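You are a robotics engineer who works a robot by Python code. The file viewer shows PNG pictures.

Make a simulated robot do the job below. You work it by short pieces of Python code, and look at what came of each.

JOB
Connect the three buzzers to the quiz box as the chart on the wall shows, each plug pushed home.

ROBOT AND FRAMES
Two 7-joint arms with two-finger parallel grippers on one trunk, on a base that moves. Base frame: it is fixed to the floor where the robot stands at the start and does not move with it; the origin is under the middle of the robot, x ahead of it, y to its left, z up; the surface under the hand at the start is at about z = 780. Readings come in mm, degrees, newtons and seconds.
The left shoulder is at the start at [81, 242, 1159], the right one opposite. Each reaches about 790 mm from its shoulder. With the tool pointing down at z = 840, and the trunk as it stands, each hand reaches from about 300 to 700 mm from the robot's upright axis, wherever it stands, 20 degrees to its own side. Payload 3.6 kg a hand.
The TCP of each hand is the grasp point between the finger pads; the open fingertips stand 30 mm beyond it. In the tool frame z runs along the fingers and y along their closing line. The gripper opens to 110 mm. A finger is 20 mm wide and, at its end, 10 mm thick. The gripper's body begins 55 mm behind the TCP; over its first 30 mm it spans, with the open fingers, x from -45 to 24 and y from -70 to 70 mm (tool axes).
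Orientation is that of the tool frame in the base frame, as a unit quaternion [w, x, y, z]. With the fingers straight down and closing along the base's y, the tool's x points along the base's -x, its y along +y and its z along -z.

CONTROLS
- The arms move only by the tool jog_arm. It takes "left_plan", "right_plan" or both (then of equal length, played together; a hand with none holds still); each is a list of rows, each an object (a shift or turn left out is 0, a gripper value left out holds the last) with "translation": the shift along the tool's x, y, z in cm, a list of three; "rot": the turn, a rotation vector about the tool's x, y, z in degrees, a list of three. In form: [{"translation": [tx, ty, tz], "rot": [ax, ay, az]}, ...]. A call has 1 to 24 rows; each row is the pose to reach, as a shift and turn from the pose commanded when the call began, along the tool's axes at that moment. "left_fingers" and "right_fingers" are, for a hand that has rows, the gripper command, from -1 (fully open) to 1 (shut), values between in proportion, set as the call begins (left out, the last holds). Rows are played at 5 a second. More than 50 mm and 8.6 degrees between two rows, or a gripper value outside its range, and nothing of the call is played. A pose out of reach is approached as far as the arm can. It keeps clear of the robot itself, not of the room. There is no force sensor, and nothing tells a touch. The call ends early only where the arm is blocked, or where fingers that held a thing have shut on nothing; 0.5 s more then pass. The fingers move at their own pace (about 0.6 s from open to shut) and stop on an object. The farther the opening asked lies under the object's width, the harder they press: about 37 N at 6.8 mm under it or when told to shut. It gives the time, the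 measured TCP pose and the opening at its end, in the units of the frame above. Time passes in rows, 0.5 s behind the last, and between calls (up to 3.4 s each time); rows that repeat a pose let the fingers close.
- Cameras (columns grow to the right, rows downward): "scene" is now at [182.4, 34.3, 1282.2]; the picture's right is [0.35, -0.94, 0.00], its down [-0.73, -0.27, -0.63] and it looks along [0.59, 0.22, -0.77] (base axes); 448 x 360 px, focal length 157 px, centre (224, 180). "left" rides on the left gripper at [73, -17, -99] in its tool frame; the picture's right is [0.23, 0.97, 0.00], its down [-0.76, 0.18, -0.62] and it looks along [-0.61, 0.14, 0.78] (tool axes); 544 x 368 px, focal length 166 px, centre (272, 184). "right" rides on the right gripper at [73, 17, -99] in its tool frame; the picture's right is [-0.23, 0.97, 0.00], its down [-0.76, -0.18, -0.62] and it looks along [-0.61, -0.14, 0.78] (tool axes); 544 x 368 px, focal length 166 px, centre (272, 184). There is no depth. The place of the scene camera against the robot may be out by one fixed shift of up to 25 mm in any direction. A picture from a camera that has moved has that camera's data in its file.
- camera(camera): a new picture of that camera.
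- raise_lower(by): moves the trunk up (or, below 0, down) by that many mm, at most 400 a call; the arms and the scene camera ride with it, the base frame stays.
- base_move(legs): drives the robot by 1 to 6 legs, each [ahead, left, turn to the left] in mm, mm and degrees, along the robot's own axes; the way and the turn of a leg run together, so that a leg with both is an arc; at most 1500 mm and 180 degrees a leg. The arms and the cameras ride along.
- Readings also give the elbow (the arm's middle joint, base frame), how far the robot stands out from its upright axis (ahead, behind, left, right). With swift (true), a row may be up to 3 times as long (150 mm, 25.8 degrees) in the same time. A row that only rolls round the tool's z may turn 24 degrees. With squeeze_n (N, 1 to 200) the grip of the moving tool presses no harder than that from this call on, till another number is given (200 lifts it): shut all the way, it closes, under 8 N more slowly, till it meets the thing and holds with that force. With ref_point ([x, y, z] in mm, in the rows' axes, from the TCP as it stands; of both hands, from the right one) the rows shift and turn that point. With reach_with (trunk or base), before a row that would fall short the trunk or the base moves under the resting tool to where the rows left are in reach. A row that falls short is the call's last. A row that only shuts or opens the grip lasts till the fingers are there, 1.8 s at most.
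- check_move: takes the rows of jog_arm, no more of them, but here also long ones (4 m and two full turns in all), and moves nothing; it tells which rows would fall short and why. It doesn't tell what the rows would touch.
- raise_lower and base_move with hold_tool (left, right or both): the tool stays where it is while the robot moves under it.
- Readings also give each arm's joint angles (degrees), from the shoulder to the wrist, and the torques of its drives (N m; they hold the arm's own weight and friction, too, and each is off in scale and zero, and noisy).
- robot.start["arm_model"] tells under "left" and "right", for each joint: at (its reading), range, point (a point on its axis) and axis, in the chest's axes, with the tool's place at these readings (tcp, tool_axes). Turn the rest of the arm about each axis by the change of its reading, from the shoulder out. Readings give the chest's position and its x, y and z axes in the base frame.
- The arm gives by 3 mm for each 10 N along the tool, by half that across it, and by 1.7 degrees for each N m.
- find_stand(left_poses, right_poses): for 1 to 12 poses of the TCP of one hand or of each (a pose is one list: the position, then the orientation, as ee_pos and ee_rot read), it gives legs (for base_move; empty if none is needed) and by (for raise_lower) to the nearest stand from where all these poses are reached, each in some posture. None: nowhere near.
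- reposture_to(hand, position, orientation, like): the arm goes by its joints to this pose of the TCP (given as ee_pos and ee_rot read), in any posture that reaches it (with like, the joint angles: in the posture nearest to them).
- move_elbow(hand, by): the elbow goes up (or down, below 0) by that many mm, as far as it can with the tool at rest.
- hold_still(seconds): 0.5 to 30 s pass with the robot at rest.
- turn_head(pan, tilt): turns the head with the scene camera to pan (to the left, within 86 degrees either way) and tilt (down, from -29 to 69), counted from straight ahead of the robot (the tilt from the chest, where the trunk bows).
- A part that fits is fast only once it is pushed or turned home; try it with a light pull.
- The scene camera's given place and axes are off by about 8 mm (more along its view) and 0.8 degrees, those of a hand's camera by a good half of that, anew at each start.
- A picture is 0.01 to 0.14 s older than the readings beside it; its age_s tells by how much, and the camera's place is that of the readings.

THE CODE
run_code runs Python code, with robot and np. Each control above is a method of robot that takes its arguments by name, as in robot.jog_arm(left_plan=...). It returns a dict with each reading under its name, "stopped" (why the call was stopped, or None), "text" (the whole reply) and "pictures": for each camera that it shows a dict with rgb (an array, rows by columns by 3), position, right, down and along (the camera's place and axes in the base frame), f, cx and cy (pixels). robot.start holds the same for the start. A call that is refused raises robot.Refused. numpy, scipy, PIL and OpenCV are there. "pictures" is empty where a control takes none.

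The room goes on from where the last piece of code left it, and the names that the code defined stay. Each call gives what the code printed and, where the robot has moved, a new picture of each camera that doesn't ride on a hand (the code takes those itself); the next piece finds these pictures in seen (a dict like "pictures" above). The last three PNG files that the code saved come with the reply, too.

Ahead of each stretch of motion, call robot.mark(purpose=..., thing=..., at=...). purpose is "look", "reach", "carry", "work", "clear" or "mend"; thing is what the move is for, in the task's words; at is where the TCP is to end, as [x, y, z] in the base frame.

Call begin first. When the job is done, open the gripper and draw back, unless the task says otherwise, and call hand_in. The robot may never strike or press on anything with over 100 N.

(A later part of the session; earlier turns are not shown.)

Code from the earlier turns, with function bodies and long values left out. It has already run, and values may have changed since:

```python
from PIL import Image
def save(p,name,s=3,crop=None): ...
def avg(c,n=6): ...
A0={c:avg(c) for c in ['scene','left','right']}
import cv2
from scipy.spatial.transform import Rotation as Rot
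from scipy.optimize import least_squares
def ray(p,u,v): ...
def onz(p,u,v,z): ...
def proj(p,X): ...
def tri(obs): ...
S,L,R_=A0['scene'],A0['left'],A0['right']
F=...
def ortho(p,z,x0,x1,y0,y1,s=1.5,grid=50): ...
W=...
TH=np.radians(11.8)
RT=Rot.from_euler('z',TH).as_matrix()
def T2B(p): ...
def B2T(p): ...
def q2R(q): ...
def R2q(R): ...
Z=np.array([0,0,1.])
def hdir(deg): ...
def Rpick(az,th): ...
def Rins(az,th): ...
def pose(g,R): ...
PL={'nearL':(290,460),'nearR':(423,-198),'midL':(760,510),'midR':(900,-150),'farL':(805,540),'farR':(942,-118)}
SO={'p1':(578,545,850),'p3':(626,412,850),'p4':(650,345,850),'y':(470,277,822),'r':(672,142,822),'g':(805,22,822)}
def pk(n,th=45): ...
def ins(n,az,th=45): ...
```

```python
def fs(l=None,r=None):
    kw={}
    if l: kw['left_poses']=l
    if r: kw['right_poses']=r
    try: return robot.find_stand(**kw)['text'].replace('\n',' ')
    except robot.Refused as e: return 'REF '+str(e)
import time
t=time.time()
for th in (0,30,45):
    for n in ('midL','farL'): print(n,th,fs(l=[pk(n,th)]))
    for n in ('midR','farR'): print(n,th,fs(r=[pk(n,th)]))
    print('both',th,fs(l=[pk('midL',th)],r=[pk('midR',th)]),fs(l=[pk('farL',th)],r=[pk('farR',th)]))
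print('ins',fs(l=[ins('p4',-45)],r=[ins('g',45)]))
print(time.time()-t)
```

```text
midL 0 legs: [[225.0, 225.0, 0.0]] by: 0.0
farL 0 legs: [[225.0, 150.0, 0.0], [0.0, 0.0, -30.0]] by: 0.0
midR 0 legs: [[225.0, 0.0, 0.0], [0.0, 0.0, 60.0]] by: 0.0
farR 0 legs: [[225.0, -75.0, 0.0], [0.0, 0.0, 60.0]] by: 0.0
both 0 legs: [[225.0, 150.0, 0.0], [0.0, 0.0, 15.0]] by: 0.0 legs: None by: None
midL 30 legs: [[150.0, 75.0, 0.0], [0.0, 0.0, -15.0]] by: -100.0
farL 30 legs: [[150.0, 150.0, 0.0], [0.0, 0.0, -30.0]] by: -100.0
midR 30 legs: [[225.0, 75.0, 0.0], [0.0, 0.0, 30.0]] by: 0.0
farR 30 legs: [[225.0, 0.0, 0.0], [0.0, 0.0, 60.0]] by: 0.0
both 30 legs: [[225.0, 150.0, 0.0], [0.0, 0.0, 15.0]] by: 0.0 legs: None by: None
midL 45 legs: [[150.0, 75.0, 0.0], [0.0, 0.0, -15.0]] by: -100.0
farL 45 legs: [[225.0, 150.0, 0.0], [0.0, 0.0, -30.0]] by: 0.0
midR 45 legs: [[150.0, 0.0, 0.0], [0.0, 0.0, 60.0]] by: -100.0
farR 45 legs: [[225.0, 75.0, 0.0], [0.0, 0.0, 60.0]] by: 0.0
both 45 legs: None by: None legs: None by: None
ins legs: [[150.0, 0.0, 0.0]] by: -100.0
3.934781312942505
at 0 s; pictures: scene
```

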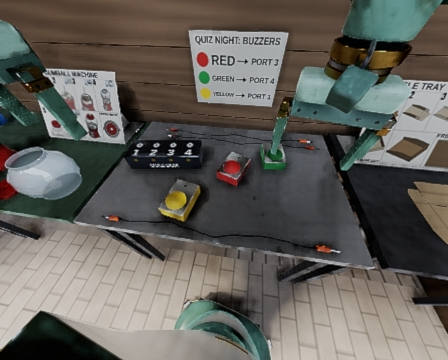

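```python
st=robot.start
CMD={h:(np.array(st[h+'_ee_pos'],float),q2R([0,0,1,0])) for h in ('left','right')}
def row(h,p,R):
    p0,R0=CMD[h]
    return {'translation':[float(v) for v in R0.T@(np.array(p)-p0)/10],'rot':[float(v) for v in np.degrees(Rot.from_matrix(R0.T@R).as_rotvec())]}
for x in (620,660,700,740,780,820,860,900):
    r=robot.check_move(right_plan=[row('right',[x,-242,800],CMD['right'][1])])
    print(x,r['text'])
for u,v in [(530/3,990/3),(600/3,995/3),(700/3,1030/3),(400/3,995/3)]:
    print(onz(S,u,v,780),onz(S,u,v,1150))
```

```text
620 every row is in reach
660 right hand would fall short: row 1 (row 1: joint 7 at its end (1 is at the shoulder); short by 58.0 mm and 1.0 degrees; another posture of the arm reaches the last pose; with reach_with the robot looks for a place from which the rows are in reach)
700 right hand would fall short: row 1 (row 1: joint 7 at its end (1 is at the shoulder); short by 115.0 mm and 0.0 degrees; the last pose is in reach with the trunk moved by -150.0 mm; with reach_with the robot looks for a place from which the rows are in reach)
740 right hand would fall short: row 1 (row 1: joint 7 at its end (1 is at the shoulder); short by 166.0 mm and 0.0 degrees; the last pose is in reach with the trunk moved by -250.0 mm; with reach_with the robot looks for a place from which the rows are in reach)
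780 right hand would fall short: row 1 (row 1: joint 7 at its end (1 is at the shoulder); short by 213.0 mm and 0.0 degrees; the last pose is in reach with the trunk moved by -250.0 mm; with reach_with the robot looks for a place from which the rows are in reach)
820 right hand would fall short: row 1 (row 1: joint 7 at its end (1 is at the shoulder); short by 258.0 mm and 0.0 degrees; no clear posture reaches the last pose from here; it does with the base 200.0 mm ahead and 0.0 to the left and the trunk moved by -150.0; with reach_with the robot looks for a place from which the rows are in reach)
860 right hand would fall short: row 1 (row 1: joint 7 at its end (1 is at the shoulder); short by 302.0 mm and 0.0 degrees; no clear posture reaches the last pose from here; it does with the base 200.0 mm ahead and 0.0 to the left and the trunk moved by -150.0; with reach_with the robot looks for a place from which the rows are in reach)
900 right hand would fall short: row 1 (row 1: joint 7 at its end (1 is at the shoulder); short by 344.0 mm and 0.0 degrees; no clear posture reaches the last pose from here; it does with the base 200.0 mm ahead and 0.0 to the left and the trunk moved by -150.0; with reach_with the robot looks for a place from which the rows are in reach)
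[107.55 123.76 780.  ] [ 162.7    57.85 1150.  ]
[123.74  71.75 780.  ] [ 166.96   44.16 1150.  ]
[132.45  -6.29 780.  ] [ 169.25   23.61 1150.  ]
[ 70.53 216.17 780.  ] [ 152.95   82.18 1150.  ]
at 0 s; pictures: scene
```

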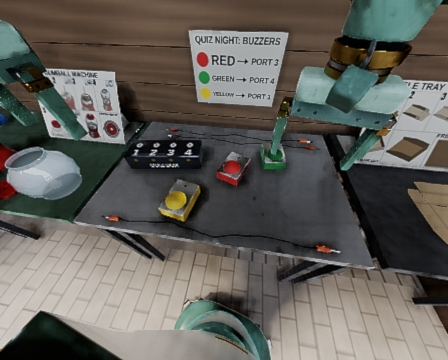

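```python
AM={h:{k:np.array(v,float) for k,v in robot.start['arm_model'][h].items()} for h in ('left','right')}
def rodr(a,t):
    K=np.array([[0,-a[2],a[1]],[a[2],0,-a[0]],[-a[1],a[0],0]]);return np.eye(3)+np.sin(t)*K+(1-np.cos(t))*K@K
for h in AM: AM[h]['axis']/=np.linalg.norm(AM[h]['axis'],axis=1)[:,None]
def fk(h,q,ch):
    m=AM[h];R=ch[1].copy();t=np.array(ch[0],float);pts=[];ax=[]
    for i in range(7):
        pts.append(R@m['point'][i]+t);ax.append(R@m['axis'][i])
        Ri=rodr(m['axis'][i],np.radians(q[i]-m['at'][i]))
        t=t+R@(m['point'][i]-Ri@m['point'][i]);R=R@Ri
    return R@m['tcp']+t,R@m['tool_axes'].T,np.array(pts),np.array(ax)
def chest(r): return np.array(r['chest position'],float),np.array(r['chest axes'],float).T
ch0=chest(st)
for h in AM:
    p,R,pts,ax=fk(h,st[h+'_joint angles'],ch0);print(p,pts[3],pts[5])
    for e in (2,10,20,30,40,50,60,144):
        q=AM[h]['at'].copy();q[3]=e;pts=fk(h,q,ch0)[2];print(e,round(np.linalg.norm(pts[5]-pts[1]),1),end='; ')
    print()
def ik(h,p,R,ch,q0,elz=None,wq=0.02):
    m=AM[h]
    def f(q):
        pp,RR,pts,ax=fk(h,q,ch)
        e=[pp-p,300*Rot.from_matrix(RR@R.T).as_rotvec(),wq*(q-q0)]
        if elz is not None: e.append([0.1*(pts[3][2]-elz)])
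        return np.concatenate(e)
    lo,hi=m['range'][:,0]+1,m['range'][:,1]-1
    s=least_squares(f,np.clip(q0,lo+.1,hi-.1),bounds=(lo,hi),max_nfev=80)
    return s.x,np.linalg.norm(s.fun[:6])
def mkchest(us,v,zs,pitch):
    R=RT@Rot.from_euler('y',pitch,degrees=True).as_matrix()
    return T2B([us,v,zs])-R@[19.4,0,0],R
def PR(ps): return np.array(ps[:3]),q2R(ps[3:])
rng=np.random.default_rng(0)
chF=mkchest(325,28,1030,15)
for h,n in (('left','midL'),('right','midR')):
    p,R=PR(pk(n,40));sols=[]
    for i in range(30):
        q0=rng.uniform(AM[h]['range'][:,0],AM[h]['range'][:,1])
        q,e=ik(h,p,R,chF,q0,elz=1070,wq=0.0)
        if e<0.5 and not any(np.abs(q-s).max()<5 for s in sols): sols.append(q);print(h,q,B2T(fk(h,q,chF)[2][3]))
```

```text
[ 323.55  383.15 1149.42] [  50.58  477.1  1363.3 ] [ 323.44  383.38 1339.37]
2 601.0; 10 602.9; 20 601.1; 30 594.8; 40 583.9; 50 568.6; 60 549.0; 144 242.0; 
[ 451.56  -41.99 1104.47] [ 351.42 -313.6  1299.9 ] [ 451.65  -42.1  1294.44]
2 600.8; 10 602.7; 20 601.0; 30 594.6; 40 583.8; 50 568.5; 60 548.8; 144 241.9; 
left [ 115.87   19.58 -127.2    67.29 -132.21  111.99   98.64] [ 624.73  352.22 1070.  ]
left [ 115.87   19.6  -127.19   67.3   120.89 -112.     -8.24] [ 624.71  352.28 1070.  ]
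right [ 116.26   24.4  -127.98   67.77  117.2  -109.14  -13.06] [ 616.49 -321.86 1070.  ]
right [123.17 -22.   145.58  67.57 -16.12  58.45  81.4 ] [ 613.2  -112.28 1099.57]
right [ 116.26   24.41 -127.97   67.77 -133.03  109.15   96.73] [ 616.48 -321.87 1070.  ]
at 0 s; pictures: none, as the robot has not moved
```

```python
from scipy.spatial.transform import Slerp
def interp(a,b,n):
    sl=Slerp([0,1],Rot.from_matrix([a[1],b[1]]))
    return [(a[0]+(b[0]-a[0])*t,sl(t).as_matrix()) for t in np.linspace(0,1,n+1)[1:]]
def track(h,poses,ch,q,elz=None,show=3):
    for i,(p,R) in enumerate(poses):
        q,e=ik(h,p,R,ch,q,elz)
        if show and (i%show==show-1 or i==len(poses)-1): print(h,q.round(0),'err %.1f'%e,'elb',B2T(fk(h,q,ch)[2][3]).round(0))
    return q
for h,n,s,sg in (('left','midL','p4',-1),('right','midR','g',1)):
    for q in ([116,20,-127,67,-132,112,98],[116,20,-127,67,120,-112,-8]):
        for az in (45,75):
            print(az); track(h,interp(PR(pk(n,40)),PR(ins(s,sg*az,40)),9),chF,np.array(q,float),show=5)
print('from start')
track('left',interp(CMD['left'],PR(pose(T2B([620,330,950]),Rpick(101.8,40))),12),ch0,np.array(st['left_joint angles']))
```

```text
45
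left [ 110.   54.  -95.  109. -122.   91.  144.] err 0.0 elb [ 533.  504. 1046.]
left [  43.   58.  -24.  138. -137.   79.  171.] err 0.0 elb [430. 529. 890.]
75
left [ 111.   52.  -97.  101. -111.   92.  119.] err 0.0 elb [ 540.  497. 1050.]
left [ 93.  71. -81. 120. -80.  55. 127.] err 0.0 elb [ 450.  556. 1009.]
45
left [ 124.   52. -113.  109.  113.  -79.   13.] err 0.0 elb [ 532.  497. 1089.]
left [ 114.   74. -105.  138.   75.  -43.   42.] err 0.0 elb [ 437.  562. 1040.]
75
left [ 120.   51. -109.  101.  126.  -85.  -10.] err 0.0 elb [ 540.  493. 1078.]
left [108.  71. -98. 120. 132. -49. -29.] err 0.0 elb [ 452.  556. 1033.]
45
right [ 108.   49.  -96.   96. -120.   88.  136.] err 0.0 elb [ 550. -432. 1039.]
right [  64.   57.  -50.  118. -131.   63.  171.] err 0.0 elb [ 481. -462.  919.]
75
right [ 109.   46.  -98.   86. -109.   91.  110.] err 0.0 elb [ 560. -420. 1043.]
right [ 88.  57. -77.  98. -81.  60. 116.] err 0.0 elb [ 510. -462.  981.]
45
right [ 119.   48. -112.   96.  114.  -77.    4.] err 0.0 elb [ 551. -426. 1076.]
right [ 106.   62. -102.  118.   79.  -37.   30.] err 0.0 elb [ 495. -477. 1028.]
75
right [ 116.   45. -108.   86.  127.  -85.  -20.] err 0.0 elb [ 561. -417. 1065.]
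right [100.  58. -93.  98. 138. -53. -38.] err 0.0 elb [ 514. -463. 1012.]
from start
left [  1. 131.  10. 115. 154. -99.  39.] err 0.0 elb [ 235.  434. 1361.]
left [ -20.  136.   19.  105.  146. -100.   23.] err 0.0 elb [ 309.  397. 1345.]
left [ -38.  142.   26.   94.  137. -100.    7.] err 0.0 elb [ 367.  357. 1310.]
left [ -54.  146.   33.   81.  124. -102.  -10.] err 0.0 elb [ 407.  327. 1256.]
at 0 s; pictures: none, as the robot has not moved
```

```python
THE=42
tg={'left':(np.array([540,296,1060.]),Rpick(90,THE)),'right':(np.array([540,-335,1060.]),Rpick(-90,THE))}
like={}
for h in tg:
    q,e=ik(h,*tg[h],ch0,np.array([125,30,-125,80,120,-105,-10.]),elz=1250);like[h]=q
    print(h,q,e,fk(h,q,ch0)[2][3])
    q0=np.array(st[h+'_joint angles'])
    for t in np.linspace(0,1,7):
        p,R,pts,ax=fk(h,q0+(q-q0)*t,ch0);print('  ',p.round(),pts[3].round())
LOG=[]
for h in tg:
    robot.mark(purpose='reach',thing='%s plug of the middle lead'%h,at=[float(v) for v in tg[h][0]])
    try:
        r=robot.reposture_to(hand=h,position=[float(v) for v in tg[h][0]],orientation=R2q(tg[h][1]),like=[float(v) for v in like[h]])
        CMD[h]=tg[h];LOG.append(r);print(r['text'])
    except robot.Refused as e: print('REF',e);break
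```

```text
left [ 121.5    30.84 -114.23   89.76  141.49 -145.58   18.9 ] 0.018039940226308872 [ 347.1   378.78 1251.62]
   [ 324.  383. 1149.] [  51.  477. 1363.]
   [ 325.  432. 1107.] [  40.  530. 1274.]
   [ 349.  431. 1045.] [  78.  553. 1191.]
   [390. 392. 996.] [ 153.  546. 1141.]
   [438. 343. 977.] [ 241.  511. 1137.]
   [488. 308. 993.] [ 312.  452. 1179.]
   [ 540.  296. 1060.] [ 347.  379. 1252.]
right [ 122.74   35.94 -116.08   91.09  136.18 -142.04   12.37] 0.014096233021298693 [ 332.85 -403.7  1251.25]
   [ 452.  -42. 1104.] [ 351. -314. 1300.]
   [ 445.   49. 1134.] [ 351. -329. 1292.]
   [ 516.   88. 1213.] [ 349. -345. 1285.]
   [ 639.   15. 1238.] [ 346. -360. 1276.]
   [ 695. -130. 1165.] [ 343. -375. 1268.]
   [ 633. -259. 1081.] [ 338. -389. 1260.]
   [ 540. -335. 1060.] [ 333. -404. 1251.]
time: 3.7
left_ee_pos: [539.7, 296.7, 1061.4]
left_ee_rot: [-0.254, 0.661, 0.659, 0.254]
left_width: 109.9
left_joint angles: [123.2, 30.1, -116.9, 89.7, 140.4, -142.0, 16.1]
left_joint torques: [16.47, -0.94, 5.62, -1.36, -0.31, -0.69, 0.1]
left_elbow: [345.4, 375.4, 1258.7]
right_ee_pos: [451.4, -41.7, 1104.2]
right_ee_rot: [-0.002, 0.0, 1.0, 0.0]
right_width: 110.2
right_joint angles: [128.4, 18.4, -100.5, 96.8, -96.0, 104.3, -137.9]
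right_joint torques: [14.12, 2.52, 5.91, -2.89, -0.11, 0.03, 0.11]
right_elbow: [352.1, -312.6, 1302.0]
trunk travel left (down, up): [-275.0, 488.0]
robot x, y, heading: [-1.8, -3.6, 0.0]
stands out: [611.0, 270.0, 453.0, 375.0]
chest position: [62.0, 0.2, 1161.9]
chest axes: [[0.9852, -0.0001, -0.1713], [0.0, 1.0, -0.0003], [0.1713, 0.0003, 0.9852]]
head pan, tilt: [20.2, 50.8]
time: 9.2
left_ee_pos: [539.8, 296.3, 1060.9]
left_ee_rot: [-0.255, 0.66, 0.659, 0.253]
left_width: 109.9
left_joint angles: [123.3, 30.0, -117.0, 89.7, 140.6, -142.1, 16.2]
left_joint torques: [16.8, -0.95, 5.66, -1.55, -0.42, -0.63, 0.06]
left_elbow: [346.2, 375.5, 1258.9]
right_ee_pos: [540.0, -335.8, 1060.4]
right_ee_rot: [0.253, 0.663, -0.658, 0.252]
right_width: 110.2
right_joint angles: [124.4, 35.5, -118.4, 91.2, 135.5, -139.0, 10.0]
right_joint torques: [15.92, -0.24, 5.42, -1.98, -0.56, -0.51, 0.07]
right_elbow: [334.5, -402.0, 1256.9]
trunk travel left (down, up): [-275.0, 488.0]
robot x, y, heading: [-1.8, -3.6, 0.0]
stands out: [611.0, 270.0, 452.0, 479.0]
chest position: [62.0, -0.2, 1160.9]
chest axes: [[0.9851, 0.0, -0.1719], [0.0, 1.0, 0.0], [0.1719, 0.0, 0.9851]]
head pan, tilt: [20.2, 50.8]
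at 9 s; pictures: scene
```

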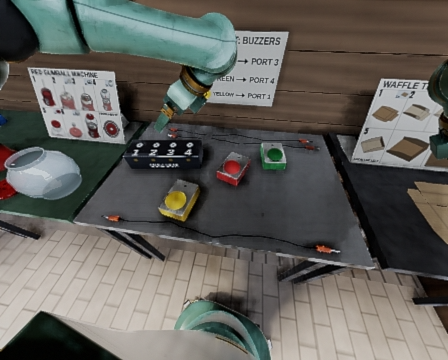

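```python
A1={c:avg(c,4) for c in ['scene','left','right']}
for c in ('left','right'):
    save(A1[c],c+'.png',3);print({k:np.round(v,4).tolist() for k,v in A1[c].items() if k!='rgb'})
```

```text
{'position': [524.6, 282.9, 1182.0], 'right': [0.9742, 0.1685, 0.1499], 'down': [0.1778, -0.9828, -0.0508], 'along': [0.1388, 0.0761, -0.9874], 'f': 166.4, 'cx': 272.0, 'cy': 184.0, 'age_s': 0.023, 'sd': 5.3606}
{'position': [522.9, -325.7, 1182.7], 'right': [-0.9746, 0.167, -0.1489], 'down': [0.175, 0.9836, -0.0424], 'along': [0.1393, -0.0674, -0.9879], 'f': 166.4, 'cx': 272.0, 'cy': 184.0, 'age_s': 0.03, 'sd': 3.3505}
at 9 s; pictures: left.png, right.png
```

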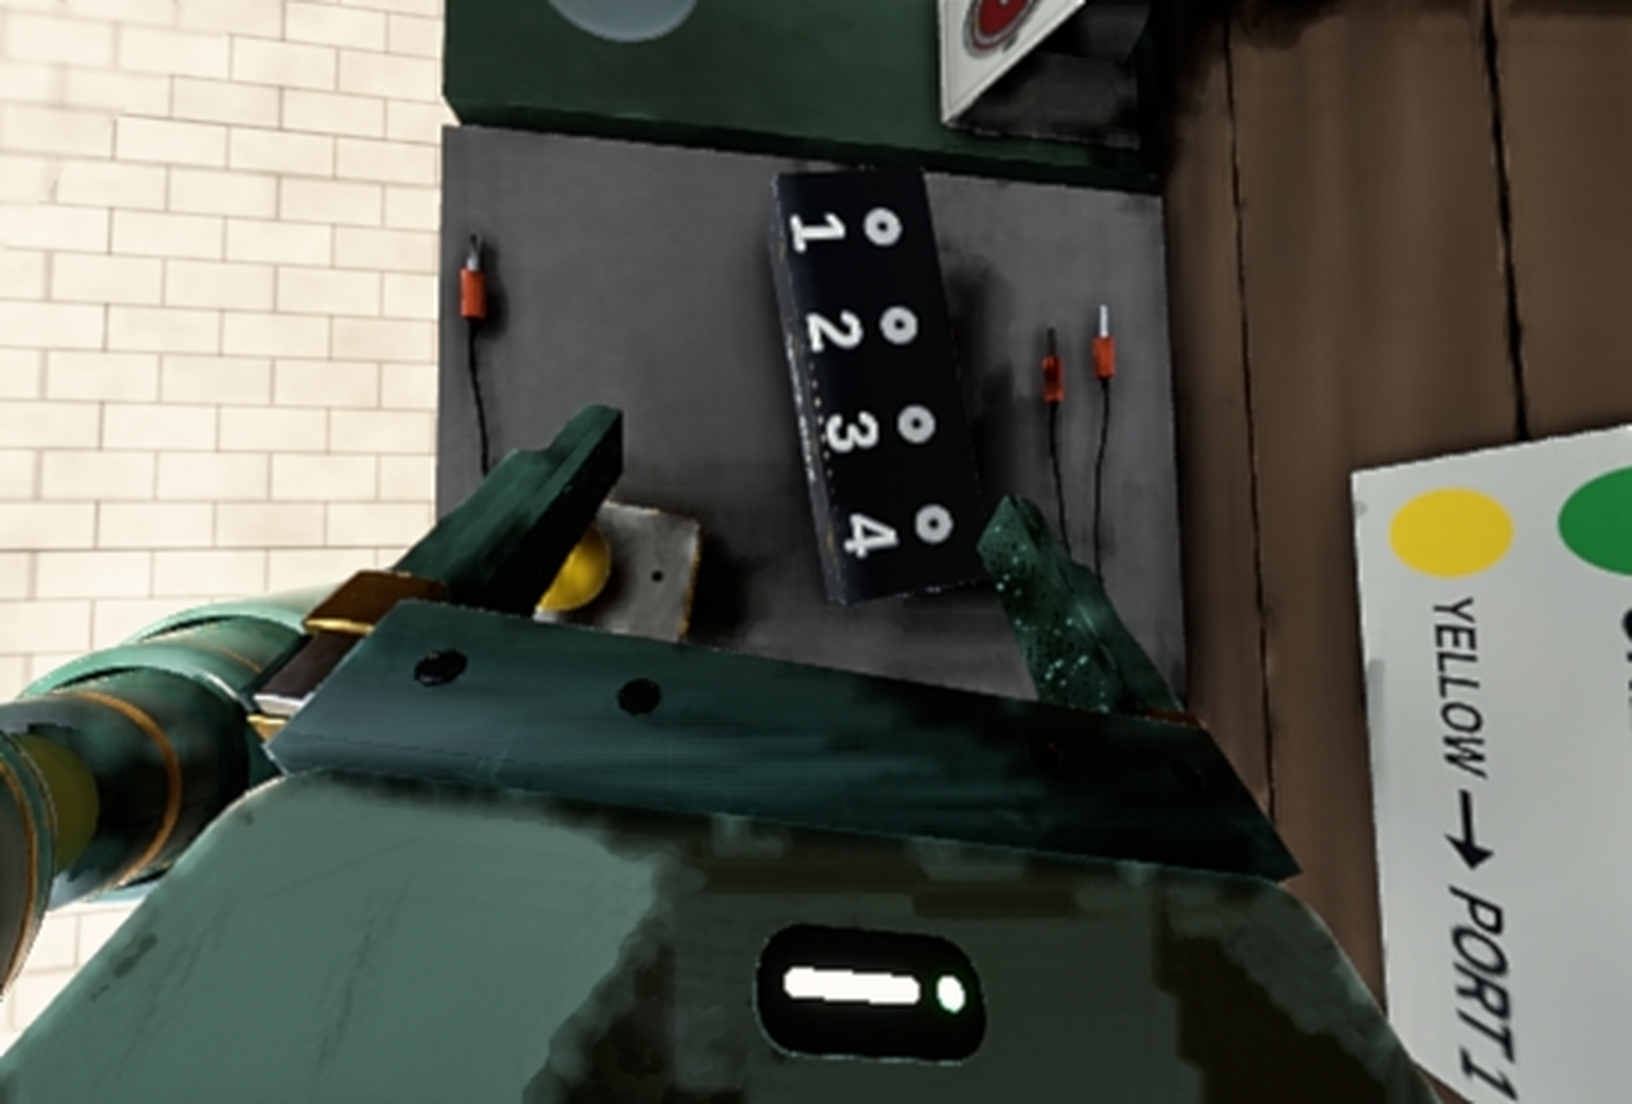

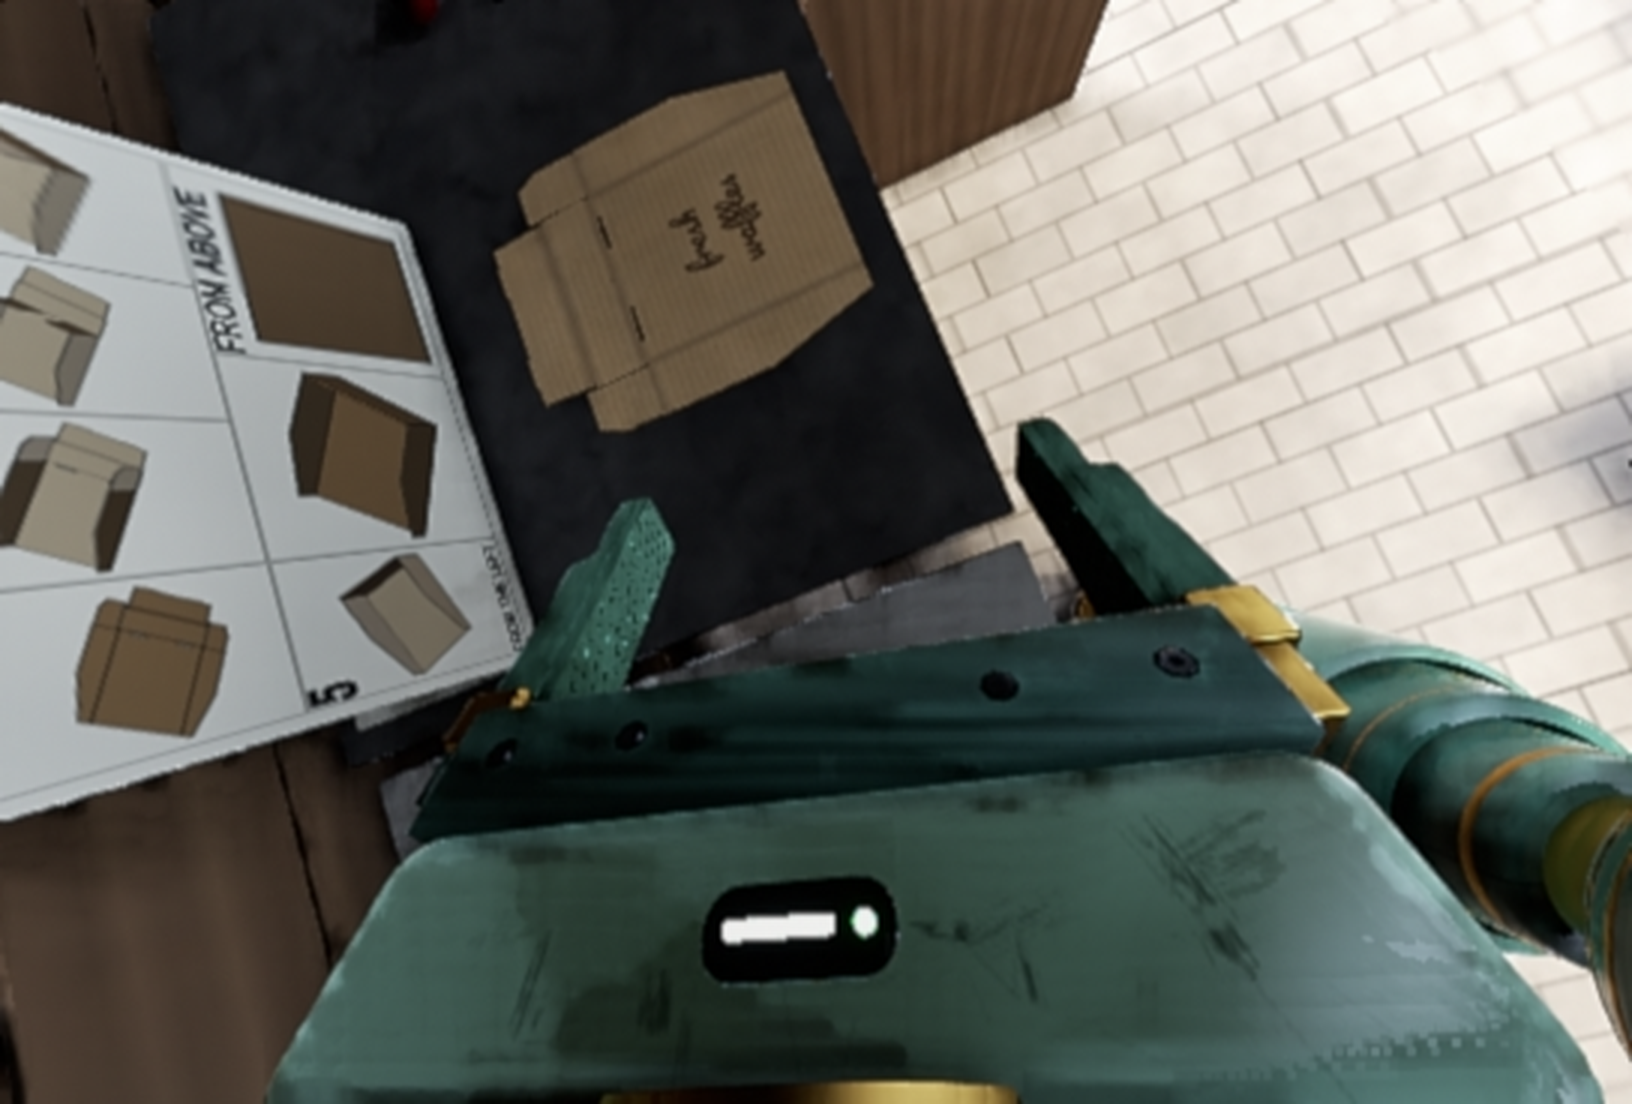

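```python
def planeview(p,o,ex,ey,w,h,s,grid=None,gain=1.0,gamma=1.0):
    # picture of plane o+a*ex+b*ey, a in w=(a0,a1) to the right, b in h=(b0,b1) upward
    a=np.arange(w[0],w[1],1/s);b=np.arange(h[1],h[0],-1/s);Aa,Bb=np.meshgrid(a,b)
    Pw=np.array(o,float)+Aa[...,None]*np.array(ex,float)+Bb[...,None]*np.array(ey,float)
    uv=proj(p,Pw)-0.5;uv[((Pw-p['position'])@p['along'])<1]=-100
    im=cv2.remap(np.array(p['rgb'],np.float32),uv[...,0].astype(np.float32),uv[...,1].astype(np.float32),cv2.INTER_CUBIC)
    im=np.clip(255*(np.clip(im*gain,0,255)/255)**gamma,0,255).astype(np.uint8).copy()
    if grid:
        ov=im.copy()
        for x in np.arange(np.ceil(w[0]/grid)*grid,w[1],grid):
            c=int(round((x-w[0])*s));cv2.line(ov,(c,0),(c,im.shape[0]),(0,255,255),1)
            for I in (im,ov): cv2.putText(I,'%g'%x,(c+2,12),0,0.4,(255,255,0),1)
        for y in np.arange(np.ceil(h[0]/grid)*grid,h[1],grid):
            r=int(round((h[1]-y)*s));cv2.line(ov,(0,r),(im.shape[1],r),(0,255,255),1)
            for I in (im,ov): cv2.putText(I,'%g'%y,(2,r-2),0,0.4,(255,255,0),1)
        im=cv2.addWeighted(im,0.65,ov,0.35,0)
    return im
Image.fromarray(np.hstack([planeview(A1[c],[0,0,0],[1,0,0],[0,0,1],(-150,400),(0,1100),1,50,gamma=0.7) for c in ('left','right')])).save('a.png')
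L1=A1['left'];R1=A1['right']
for n,(u,v) in {'p1':(882,227),'p2':(899,325),'p3':(916,424),'p4':(933,524),'ys':(657,576),'nearL':(473,294),'midL':(1052,381),'farL':(1103,358),'cornerNL':(443,126)}.items():
    X,e=tri([F[n][1],(L1,u/3,v/3)]);print(n,X,B2T(X),np.ravel(e))
print(B2T(onz(L1,1162/3,197/3,780)),B2T(onz(L1,1185/3,690/3,780)),B2T(onz(L1,436/3,520/3,780)),B2T(onz(R1,1020/3,542/3,780)))
print('sign',B2T(tri([(R1,531/3,660/3),(A1['scene'],350,162)])[0]))
```

```text
p1 [578.63 545.14 850.62] [677.88 415.3  850.62] [-0.09 -0.11  0.12 -0.19]
p2 [602.47 477.98 849.94] [687.49 344.67 849.94] [-0.06 -0.07  0.09 -0.12]
p3 [626.98 411.58 847.57] [697.9  274.67 847.57] [-0.13 -0.12  0.16 -0.21]
p4 [650.81 343.89 847.56] [707.38 203.54 847.56] [-0.23 -0.17  0.24 -0.35]
ys [467.92 274.85 819.93] [514.24 173.36 819.93] [-0.24 -0.1   0.15 -0.27]
nearL [290.62 459.25 781.89] [378.39 390.11 781.89] [-0.11 -0.06  0.07 -0.11]
midL [771.56 509.45 771.74] [859.44 340.91 771.74] [-0.27 -0.35  0.51 -0.55]
farL [813.78 537.52 776.6 ] [906.5  359.74 776.6 ] [ 0.06  0.09 -0.18  0.17]
cornerNL [236.   590.19 770.61] [351.7  529.45 770.61] [-0.01  0.03  0.    0.  ]
[977.18 517.07 780.  ] [966.01  54.44 780.  ] [352.12 219.5  780.  ] [ 345.03 -412.21  780.  ]
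sign [ 744.49 -467.04  808.67]
at 9 s; pictures: a.png
```

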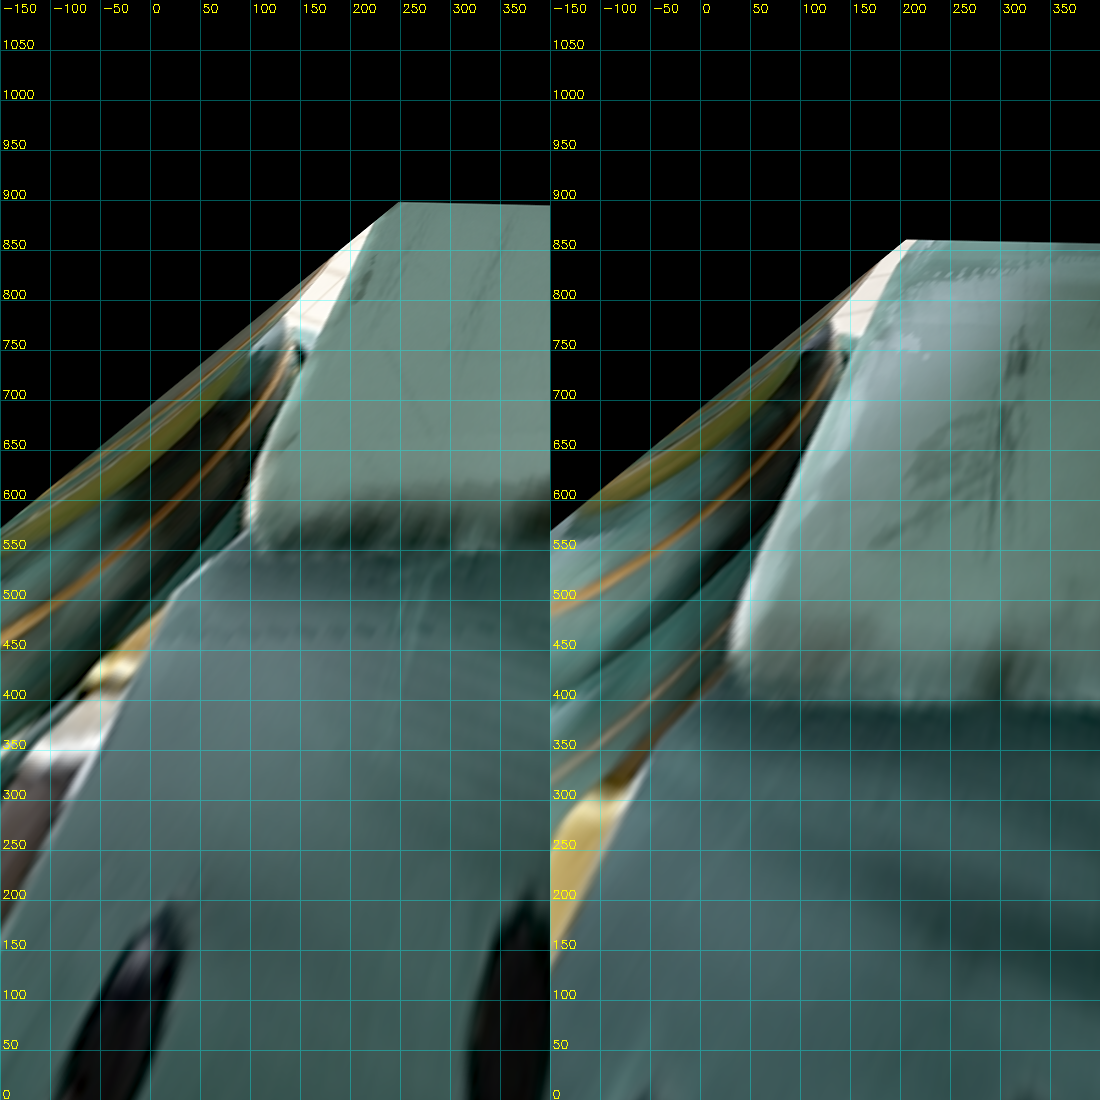

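```python
def gsave(p,name,s,crop,gamma=0.7):
    q=dict(p);q['rgb']=255*(np.array(p['rgb'])/255)**gamma;save(q,name,s,crop)
gsave(L1,'a.png',8,(0,185,120,345));gsave(R1,'b.png',8,(424,190,544,350))
n=np.array([0.1719,0,0.9851])
def fitring(obs):
    def f(x):
        c=np.array([x[0],-2,x[1]]);e=[]
        for p,u,v in obs:
            o,d=ray(p,u,v);t=((c-o)@n)/(d@n);X=o+d*t;e.append((np.linalg.norm(X-c)-x[2])*600/t)
        return e
    s=least_squares(f,[0,600,90]);return s.x,s.fun
print(fitring([(L1,u/3,v/3) for u,v in [(70,697),(130,712),(165,750),(180,790),(175,830),(155,870),(125,885)]]))
print(fitring([(L1,u/3,v/3) for u,v in [(0,765),(20,800),(33,850),(32,900),(15,950),(0,980)]]))
```

```text
(array([ -5.95, 677.92,  95.73]), array([-0.46,  1.76, -1.55, -0.85,  0.36,  3.31, -2.58]))
(array([ 1955853.36, -1372469.37,  2962712.7 ]), array([ 8.44, -1.09, -7.48, -7.07,  0.49,  6.93]))
at 9 s; pictures: a.png, b.png
```

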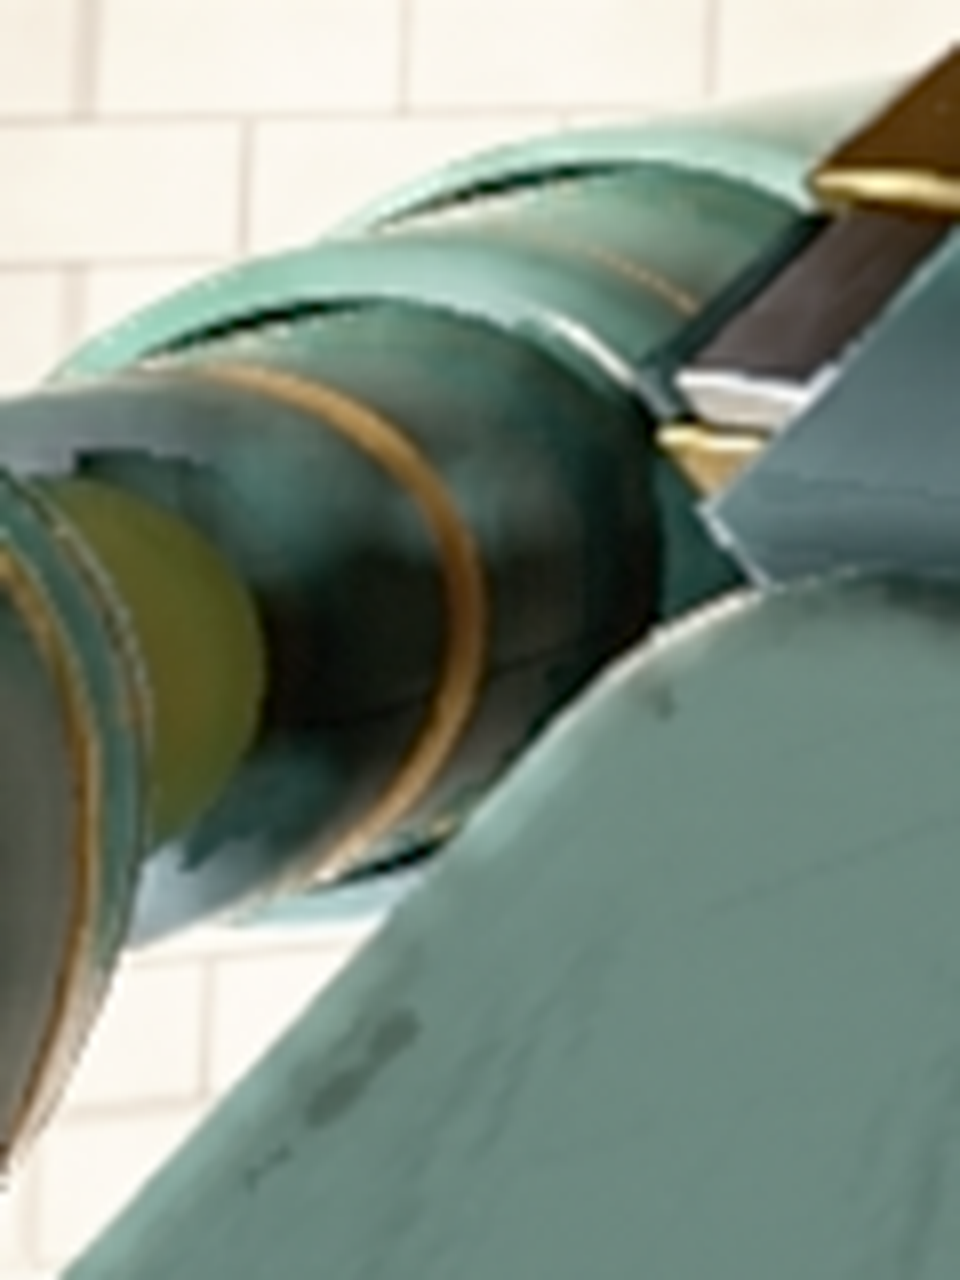

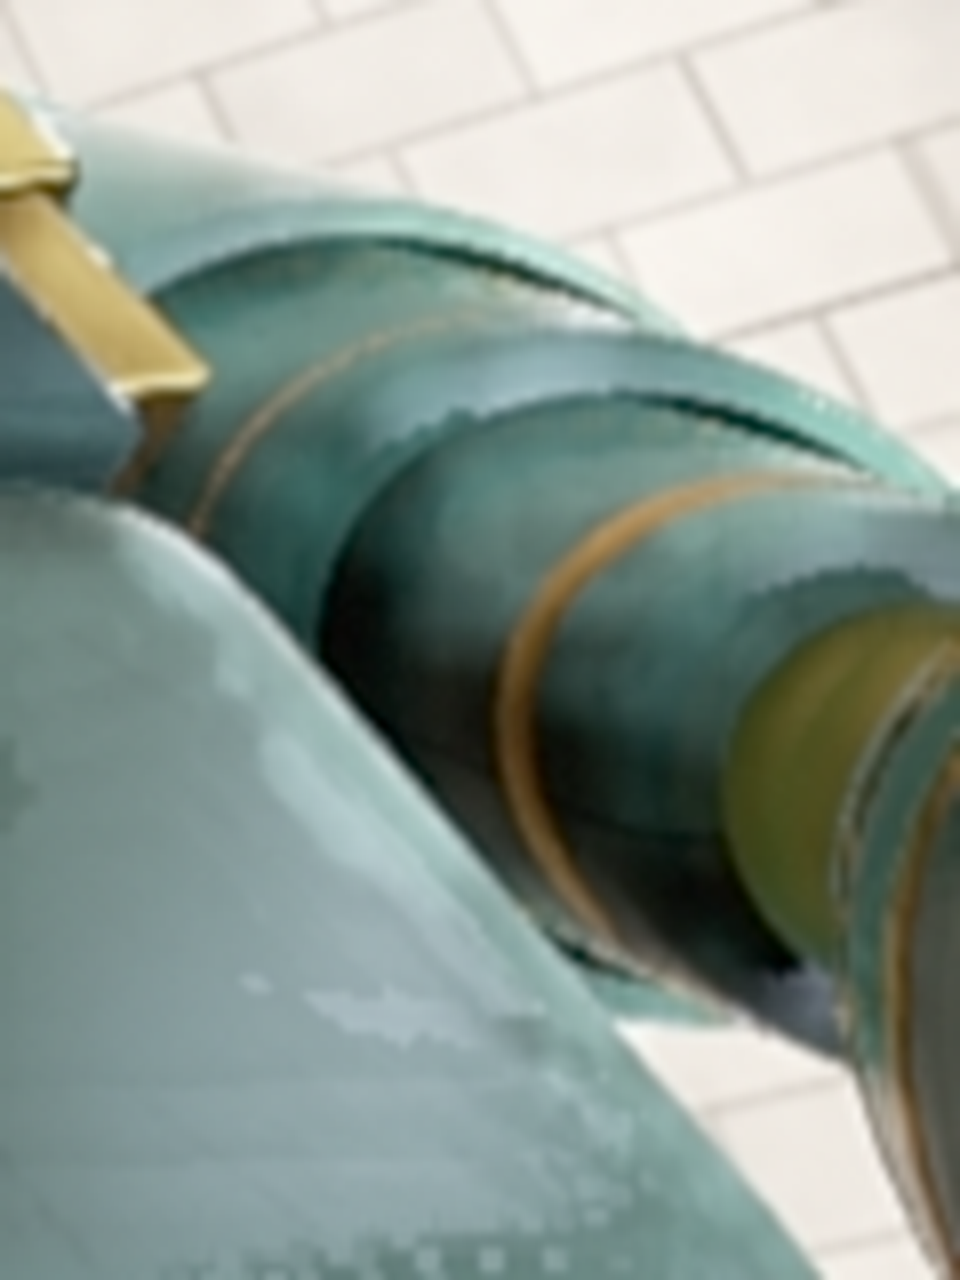

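```python
S1=A1['scene']
gsave(S1,'a.png',10,(160,280,300,360))
Image.fromarray(planeview(S1,[0,0,790],[0,-1,0],[1,0,0],(-250,250),(0,260),3,25,gamma=0.7)).save('b.png')
# mirrored right view as a stereo mate of the left
M=np.diag([1,-1,1.])
Rm=dict(R1);Rm['rgb']=R1['rgb'][:,::-1]
for k in ('position','down','along'):Rm[k]=M@R1[k]
Rm['right']=-M@R1['right']
for nme,a,b in [('slit1 end',(380,225),(640,325)),('slit2 end',(140,355),(868,470)),('yellow top',(90,480),(890,605)),('ring top',(215,372),(770,480)),('ring apex',(467,610),(512,715)),('rim orange apex',(88,800),(893,940))]:
    X,e=tri([(L1,a[0]/8,185+a[1]/8),(Rm,544-(424+b[0]/8),190+b[1]/8)]);print(nme,X,np.ravel(e))
```

```text
slit1 end [ 88.54 160.77 730.01] [-2.3  -0.19  2.39  0.07]
slit2 end [ 65.74 125.05 751.07] [-1.53  0.03  1.59 -0.11]
yellow top [ 92.7  103.83 776.47] [ 0.23 -0.01 -0.2   0.03]
ring top [ 71.21 118.19 737.31] [-0.2   0.03  0.23 -0.03]
ring apex [145.92  63.5  739.42] [-0.05  0.02  0.07 -0.02]
rim orange apex [140.92  47.91 806.64] [ 0.06  0.01 -0.03 -0.  ]
at 9 s; pictures: a.png, b.png
```

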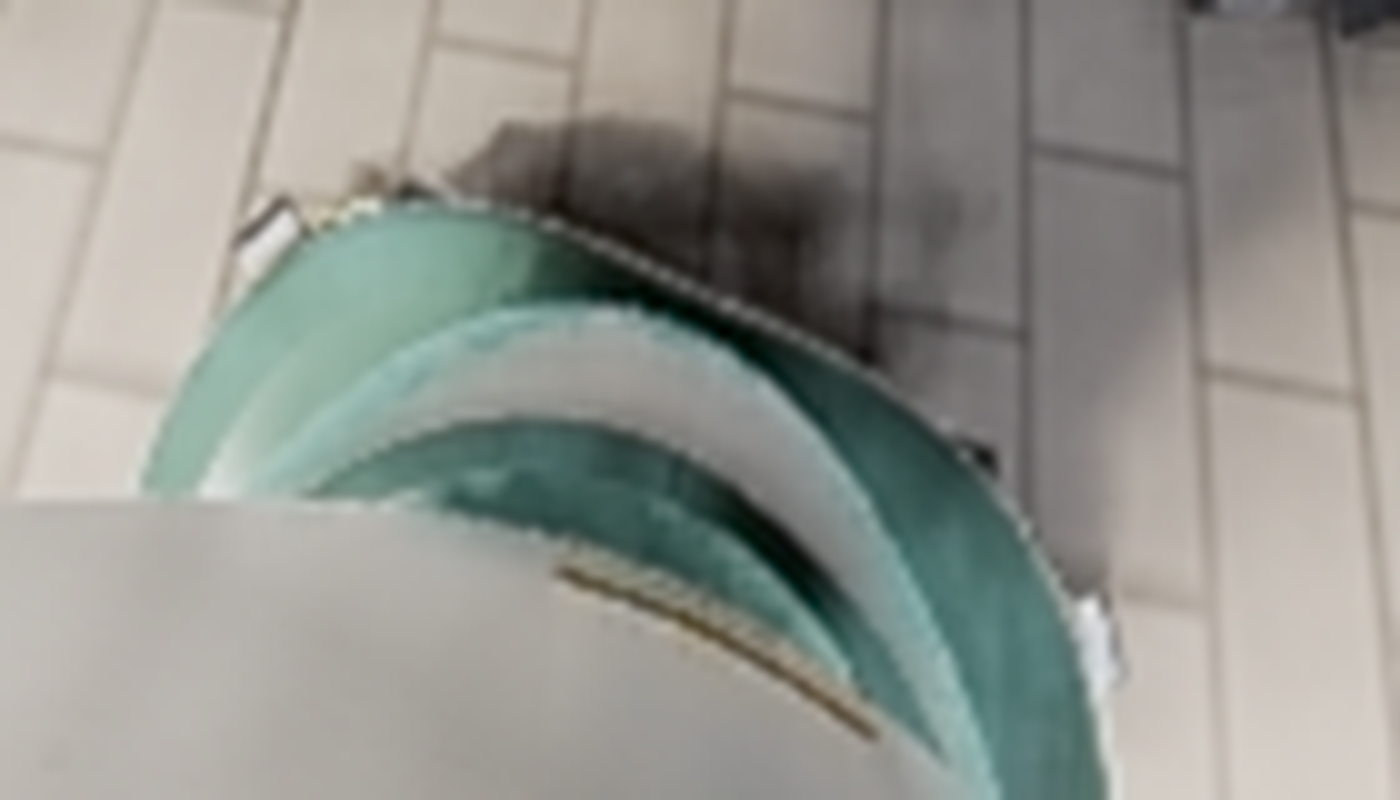

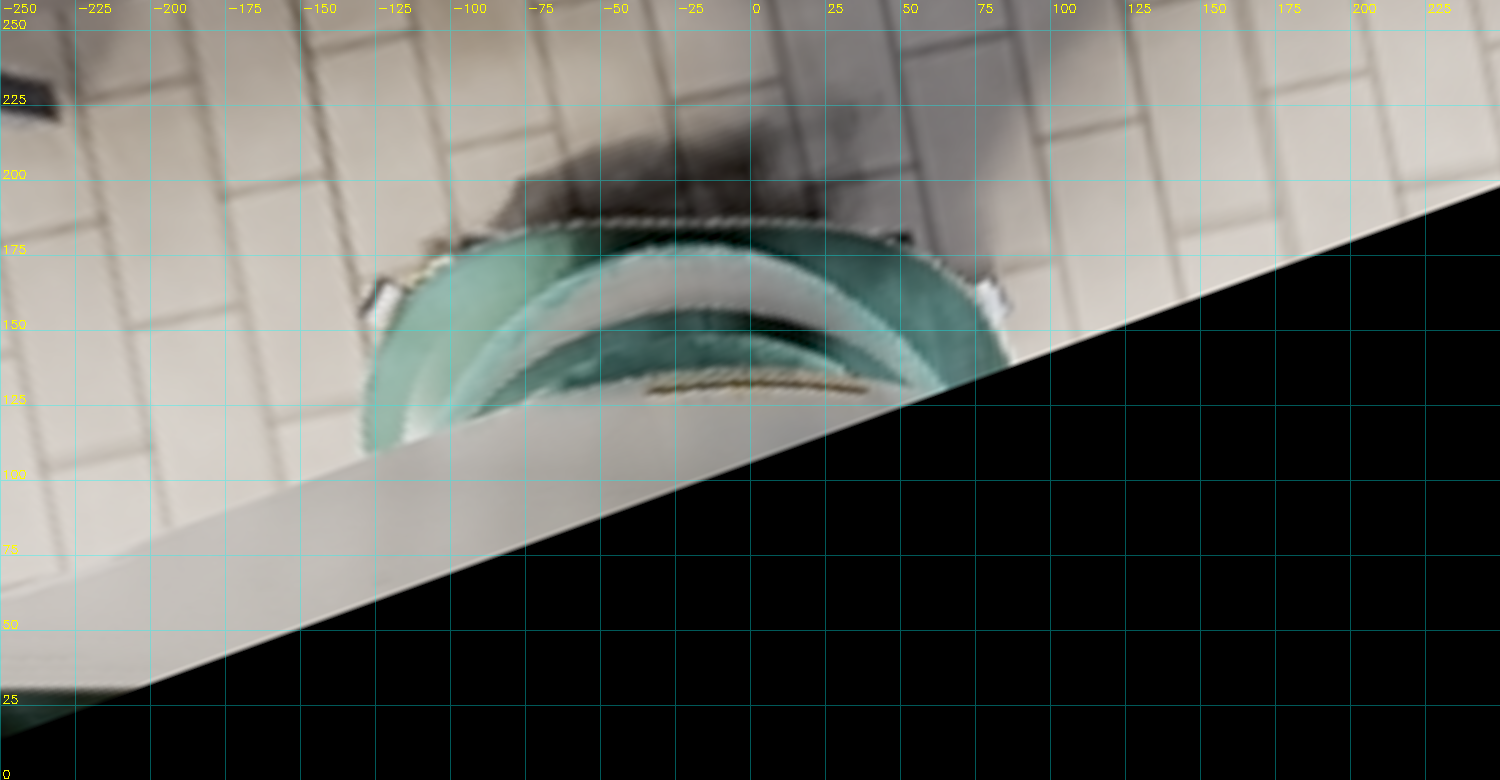

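```python
robot.mark(purpose='reach',thing='plugs of the middle lead',at=[540,296,960])
r=robot.raise_lower(by=-100);LOG.append(r);print(r['text'])
A2={c:avg(c,4) for c in ['scene','left','right']}
for c in ('left','right'): save(A2[c],c+'.png',3)
Image.fromarray(planeview(A2['scene'],[0,0,775],[0,-1,0],[1,0,0],(-400,400),(0,450),1.5,25,gamma=0.7)).save('b.png')
```

```text
time: 10.9
left_ee_pos: [540.2, 295.4, 961.3]
left_ee_rot: [-0.254, 0.661, 0.658, 0.255]
left_width: 109.9
left_joint angles: [145.0, 26.0, -135.8, 100.8, 139.2, -119.7, 7.4]
left_joint torques: [15.07, -2.3, 4.53, -2.57, -0.46, -0.64, 0.01]
left_elbow: [360.4, 361.3, 1223.6]
right_ee_pos: [540.5, -336.0, 960.1]
right_ee_rot: [0.252, 0.662, -0.659, 0.252]
right_width: 110.2
right_joint angles: [145.0, 32.8, -136.0, 102.0, 135.0, -121.1, 4.6]
right_joint torques: [13.71, -1.78, 4.82, -3.45, -0.61, -0.49, 0.1]
right_elbow: [344.1, -397.6, 1211.1]
trunk travel left (down, up): [-175.0, 588.0]
robot x, y, heading: [-1.9, -3.6, 0.0]
stands out: [611.0, 270.0, 436.0, 471.0]
chest position: [102.1, 0.4, 1063.8]
chest axes: [[0.9598, 0.0, -0.2807], [0.0, 1.0, 0.0], [0.2807, 0.0, 0.9598]]
head pan, tilt: [20.2, 50.8]
at 11 s; pictures: scene, left.png, right.png, b.png
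```

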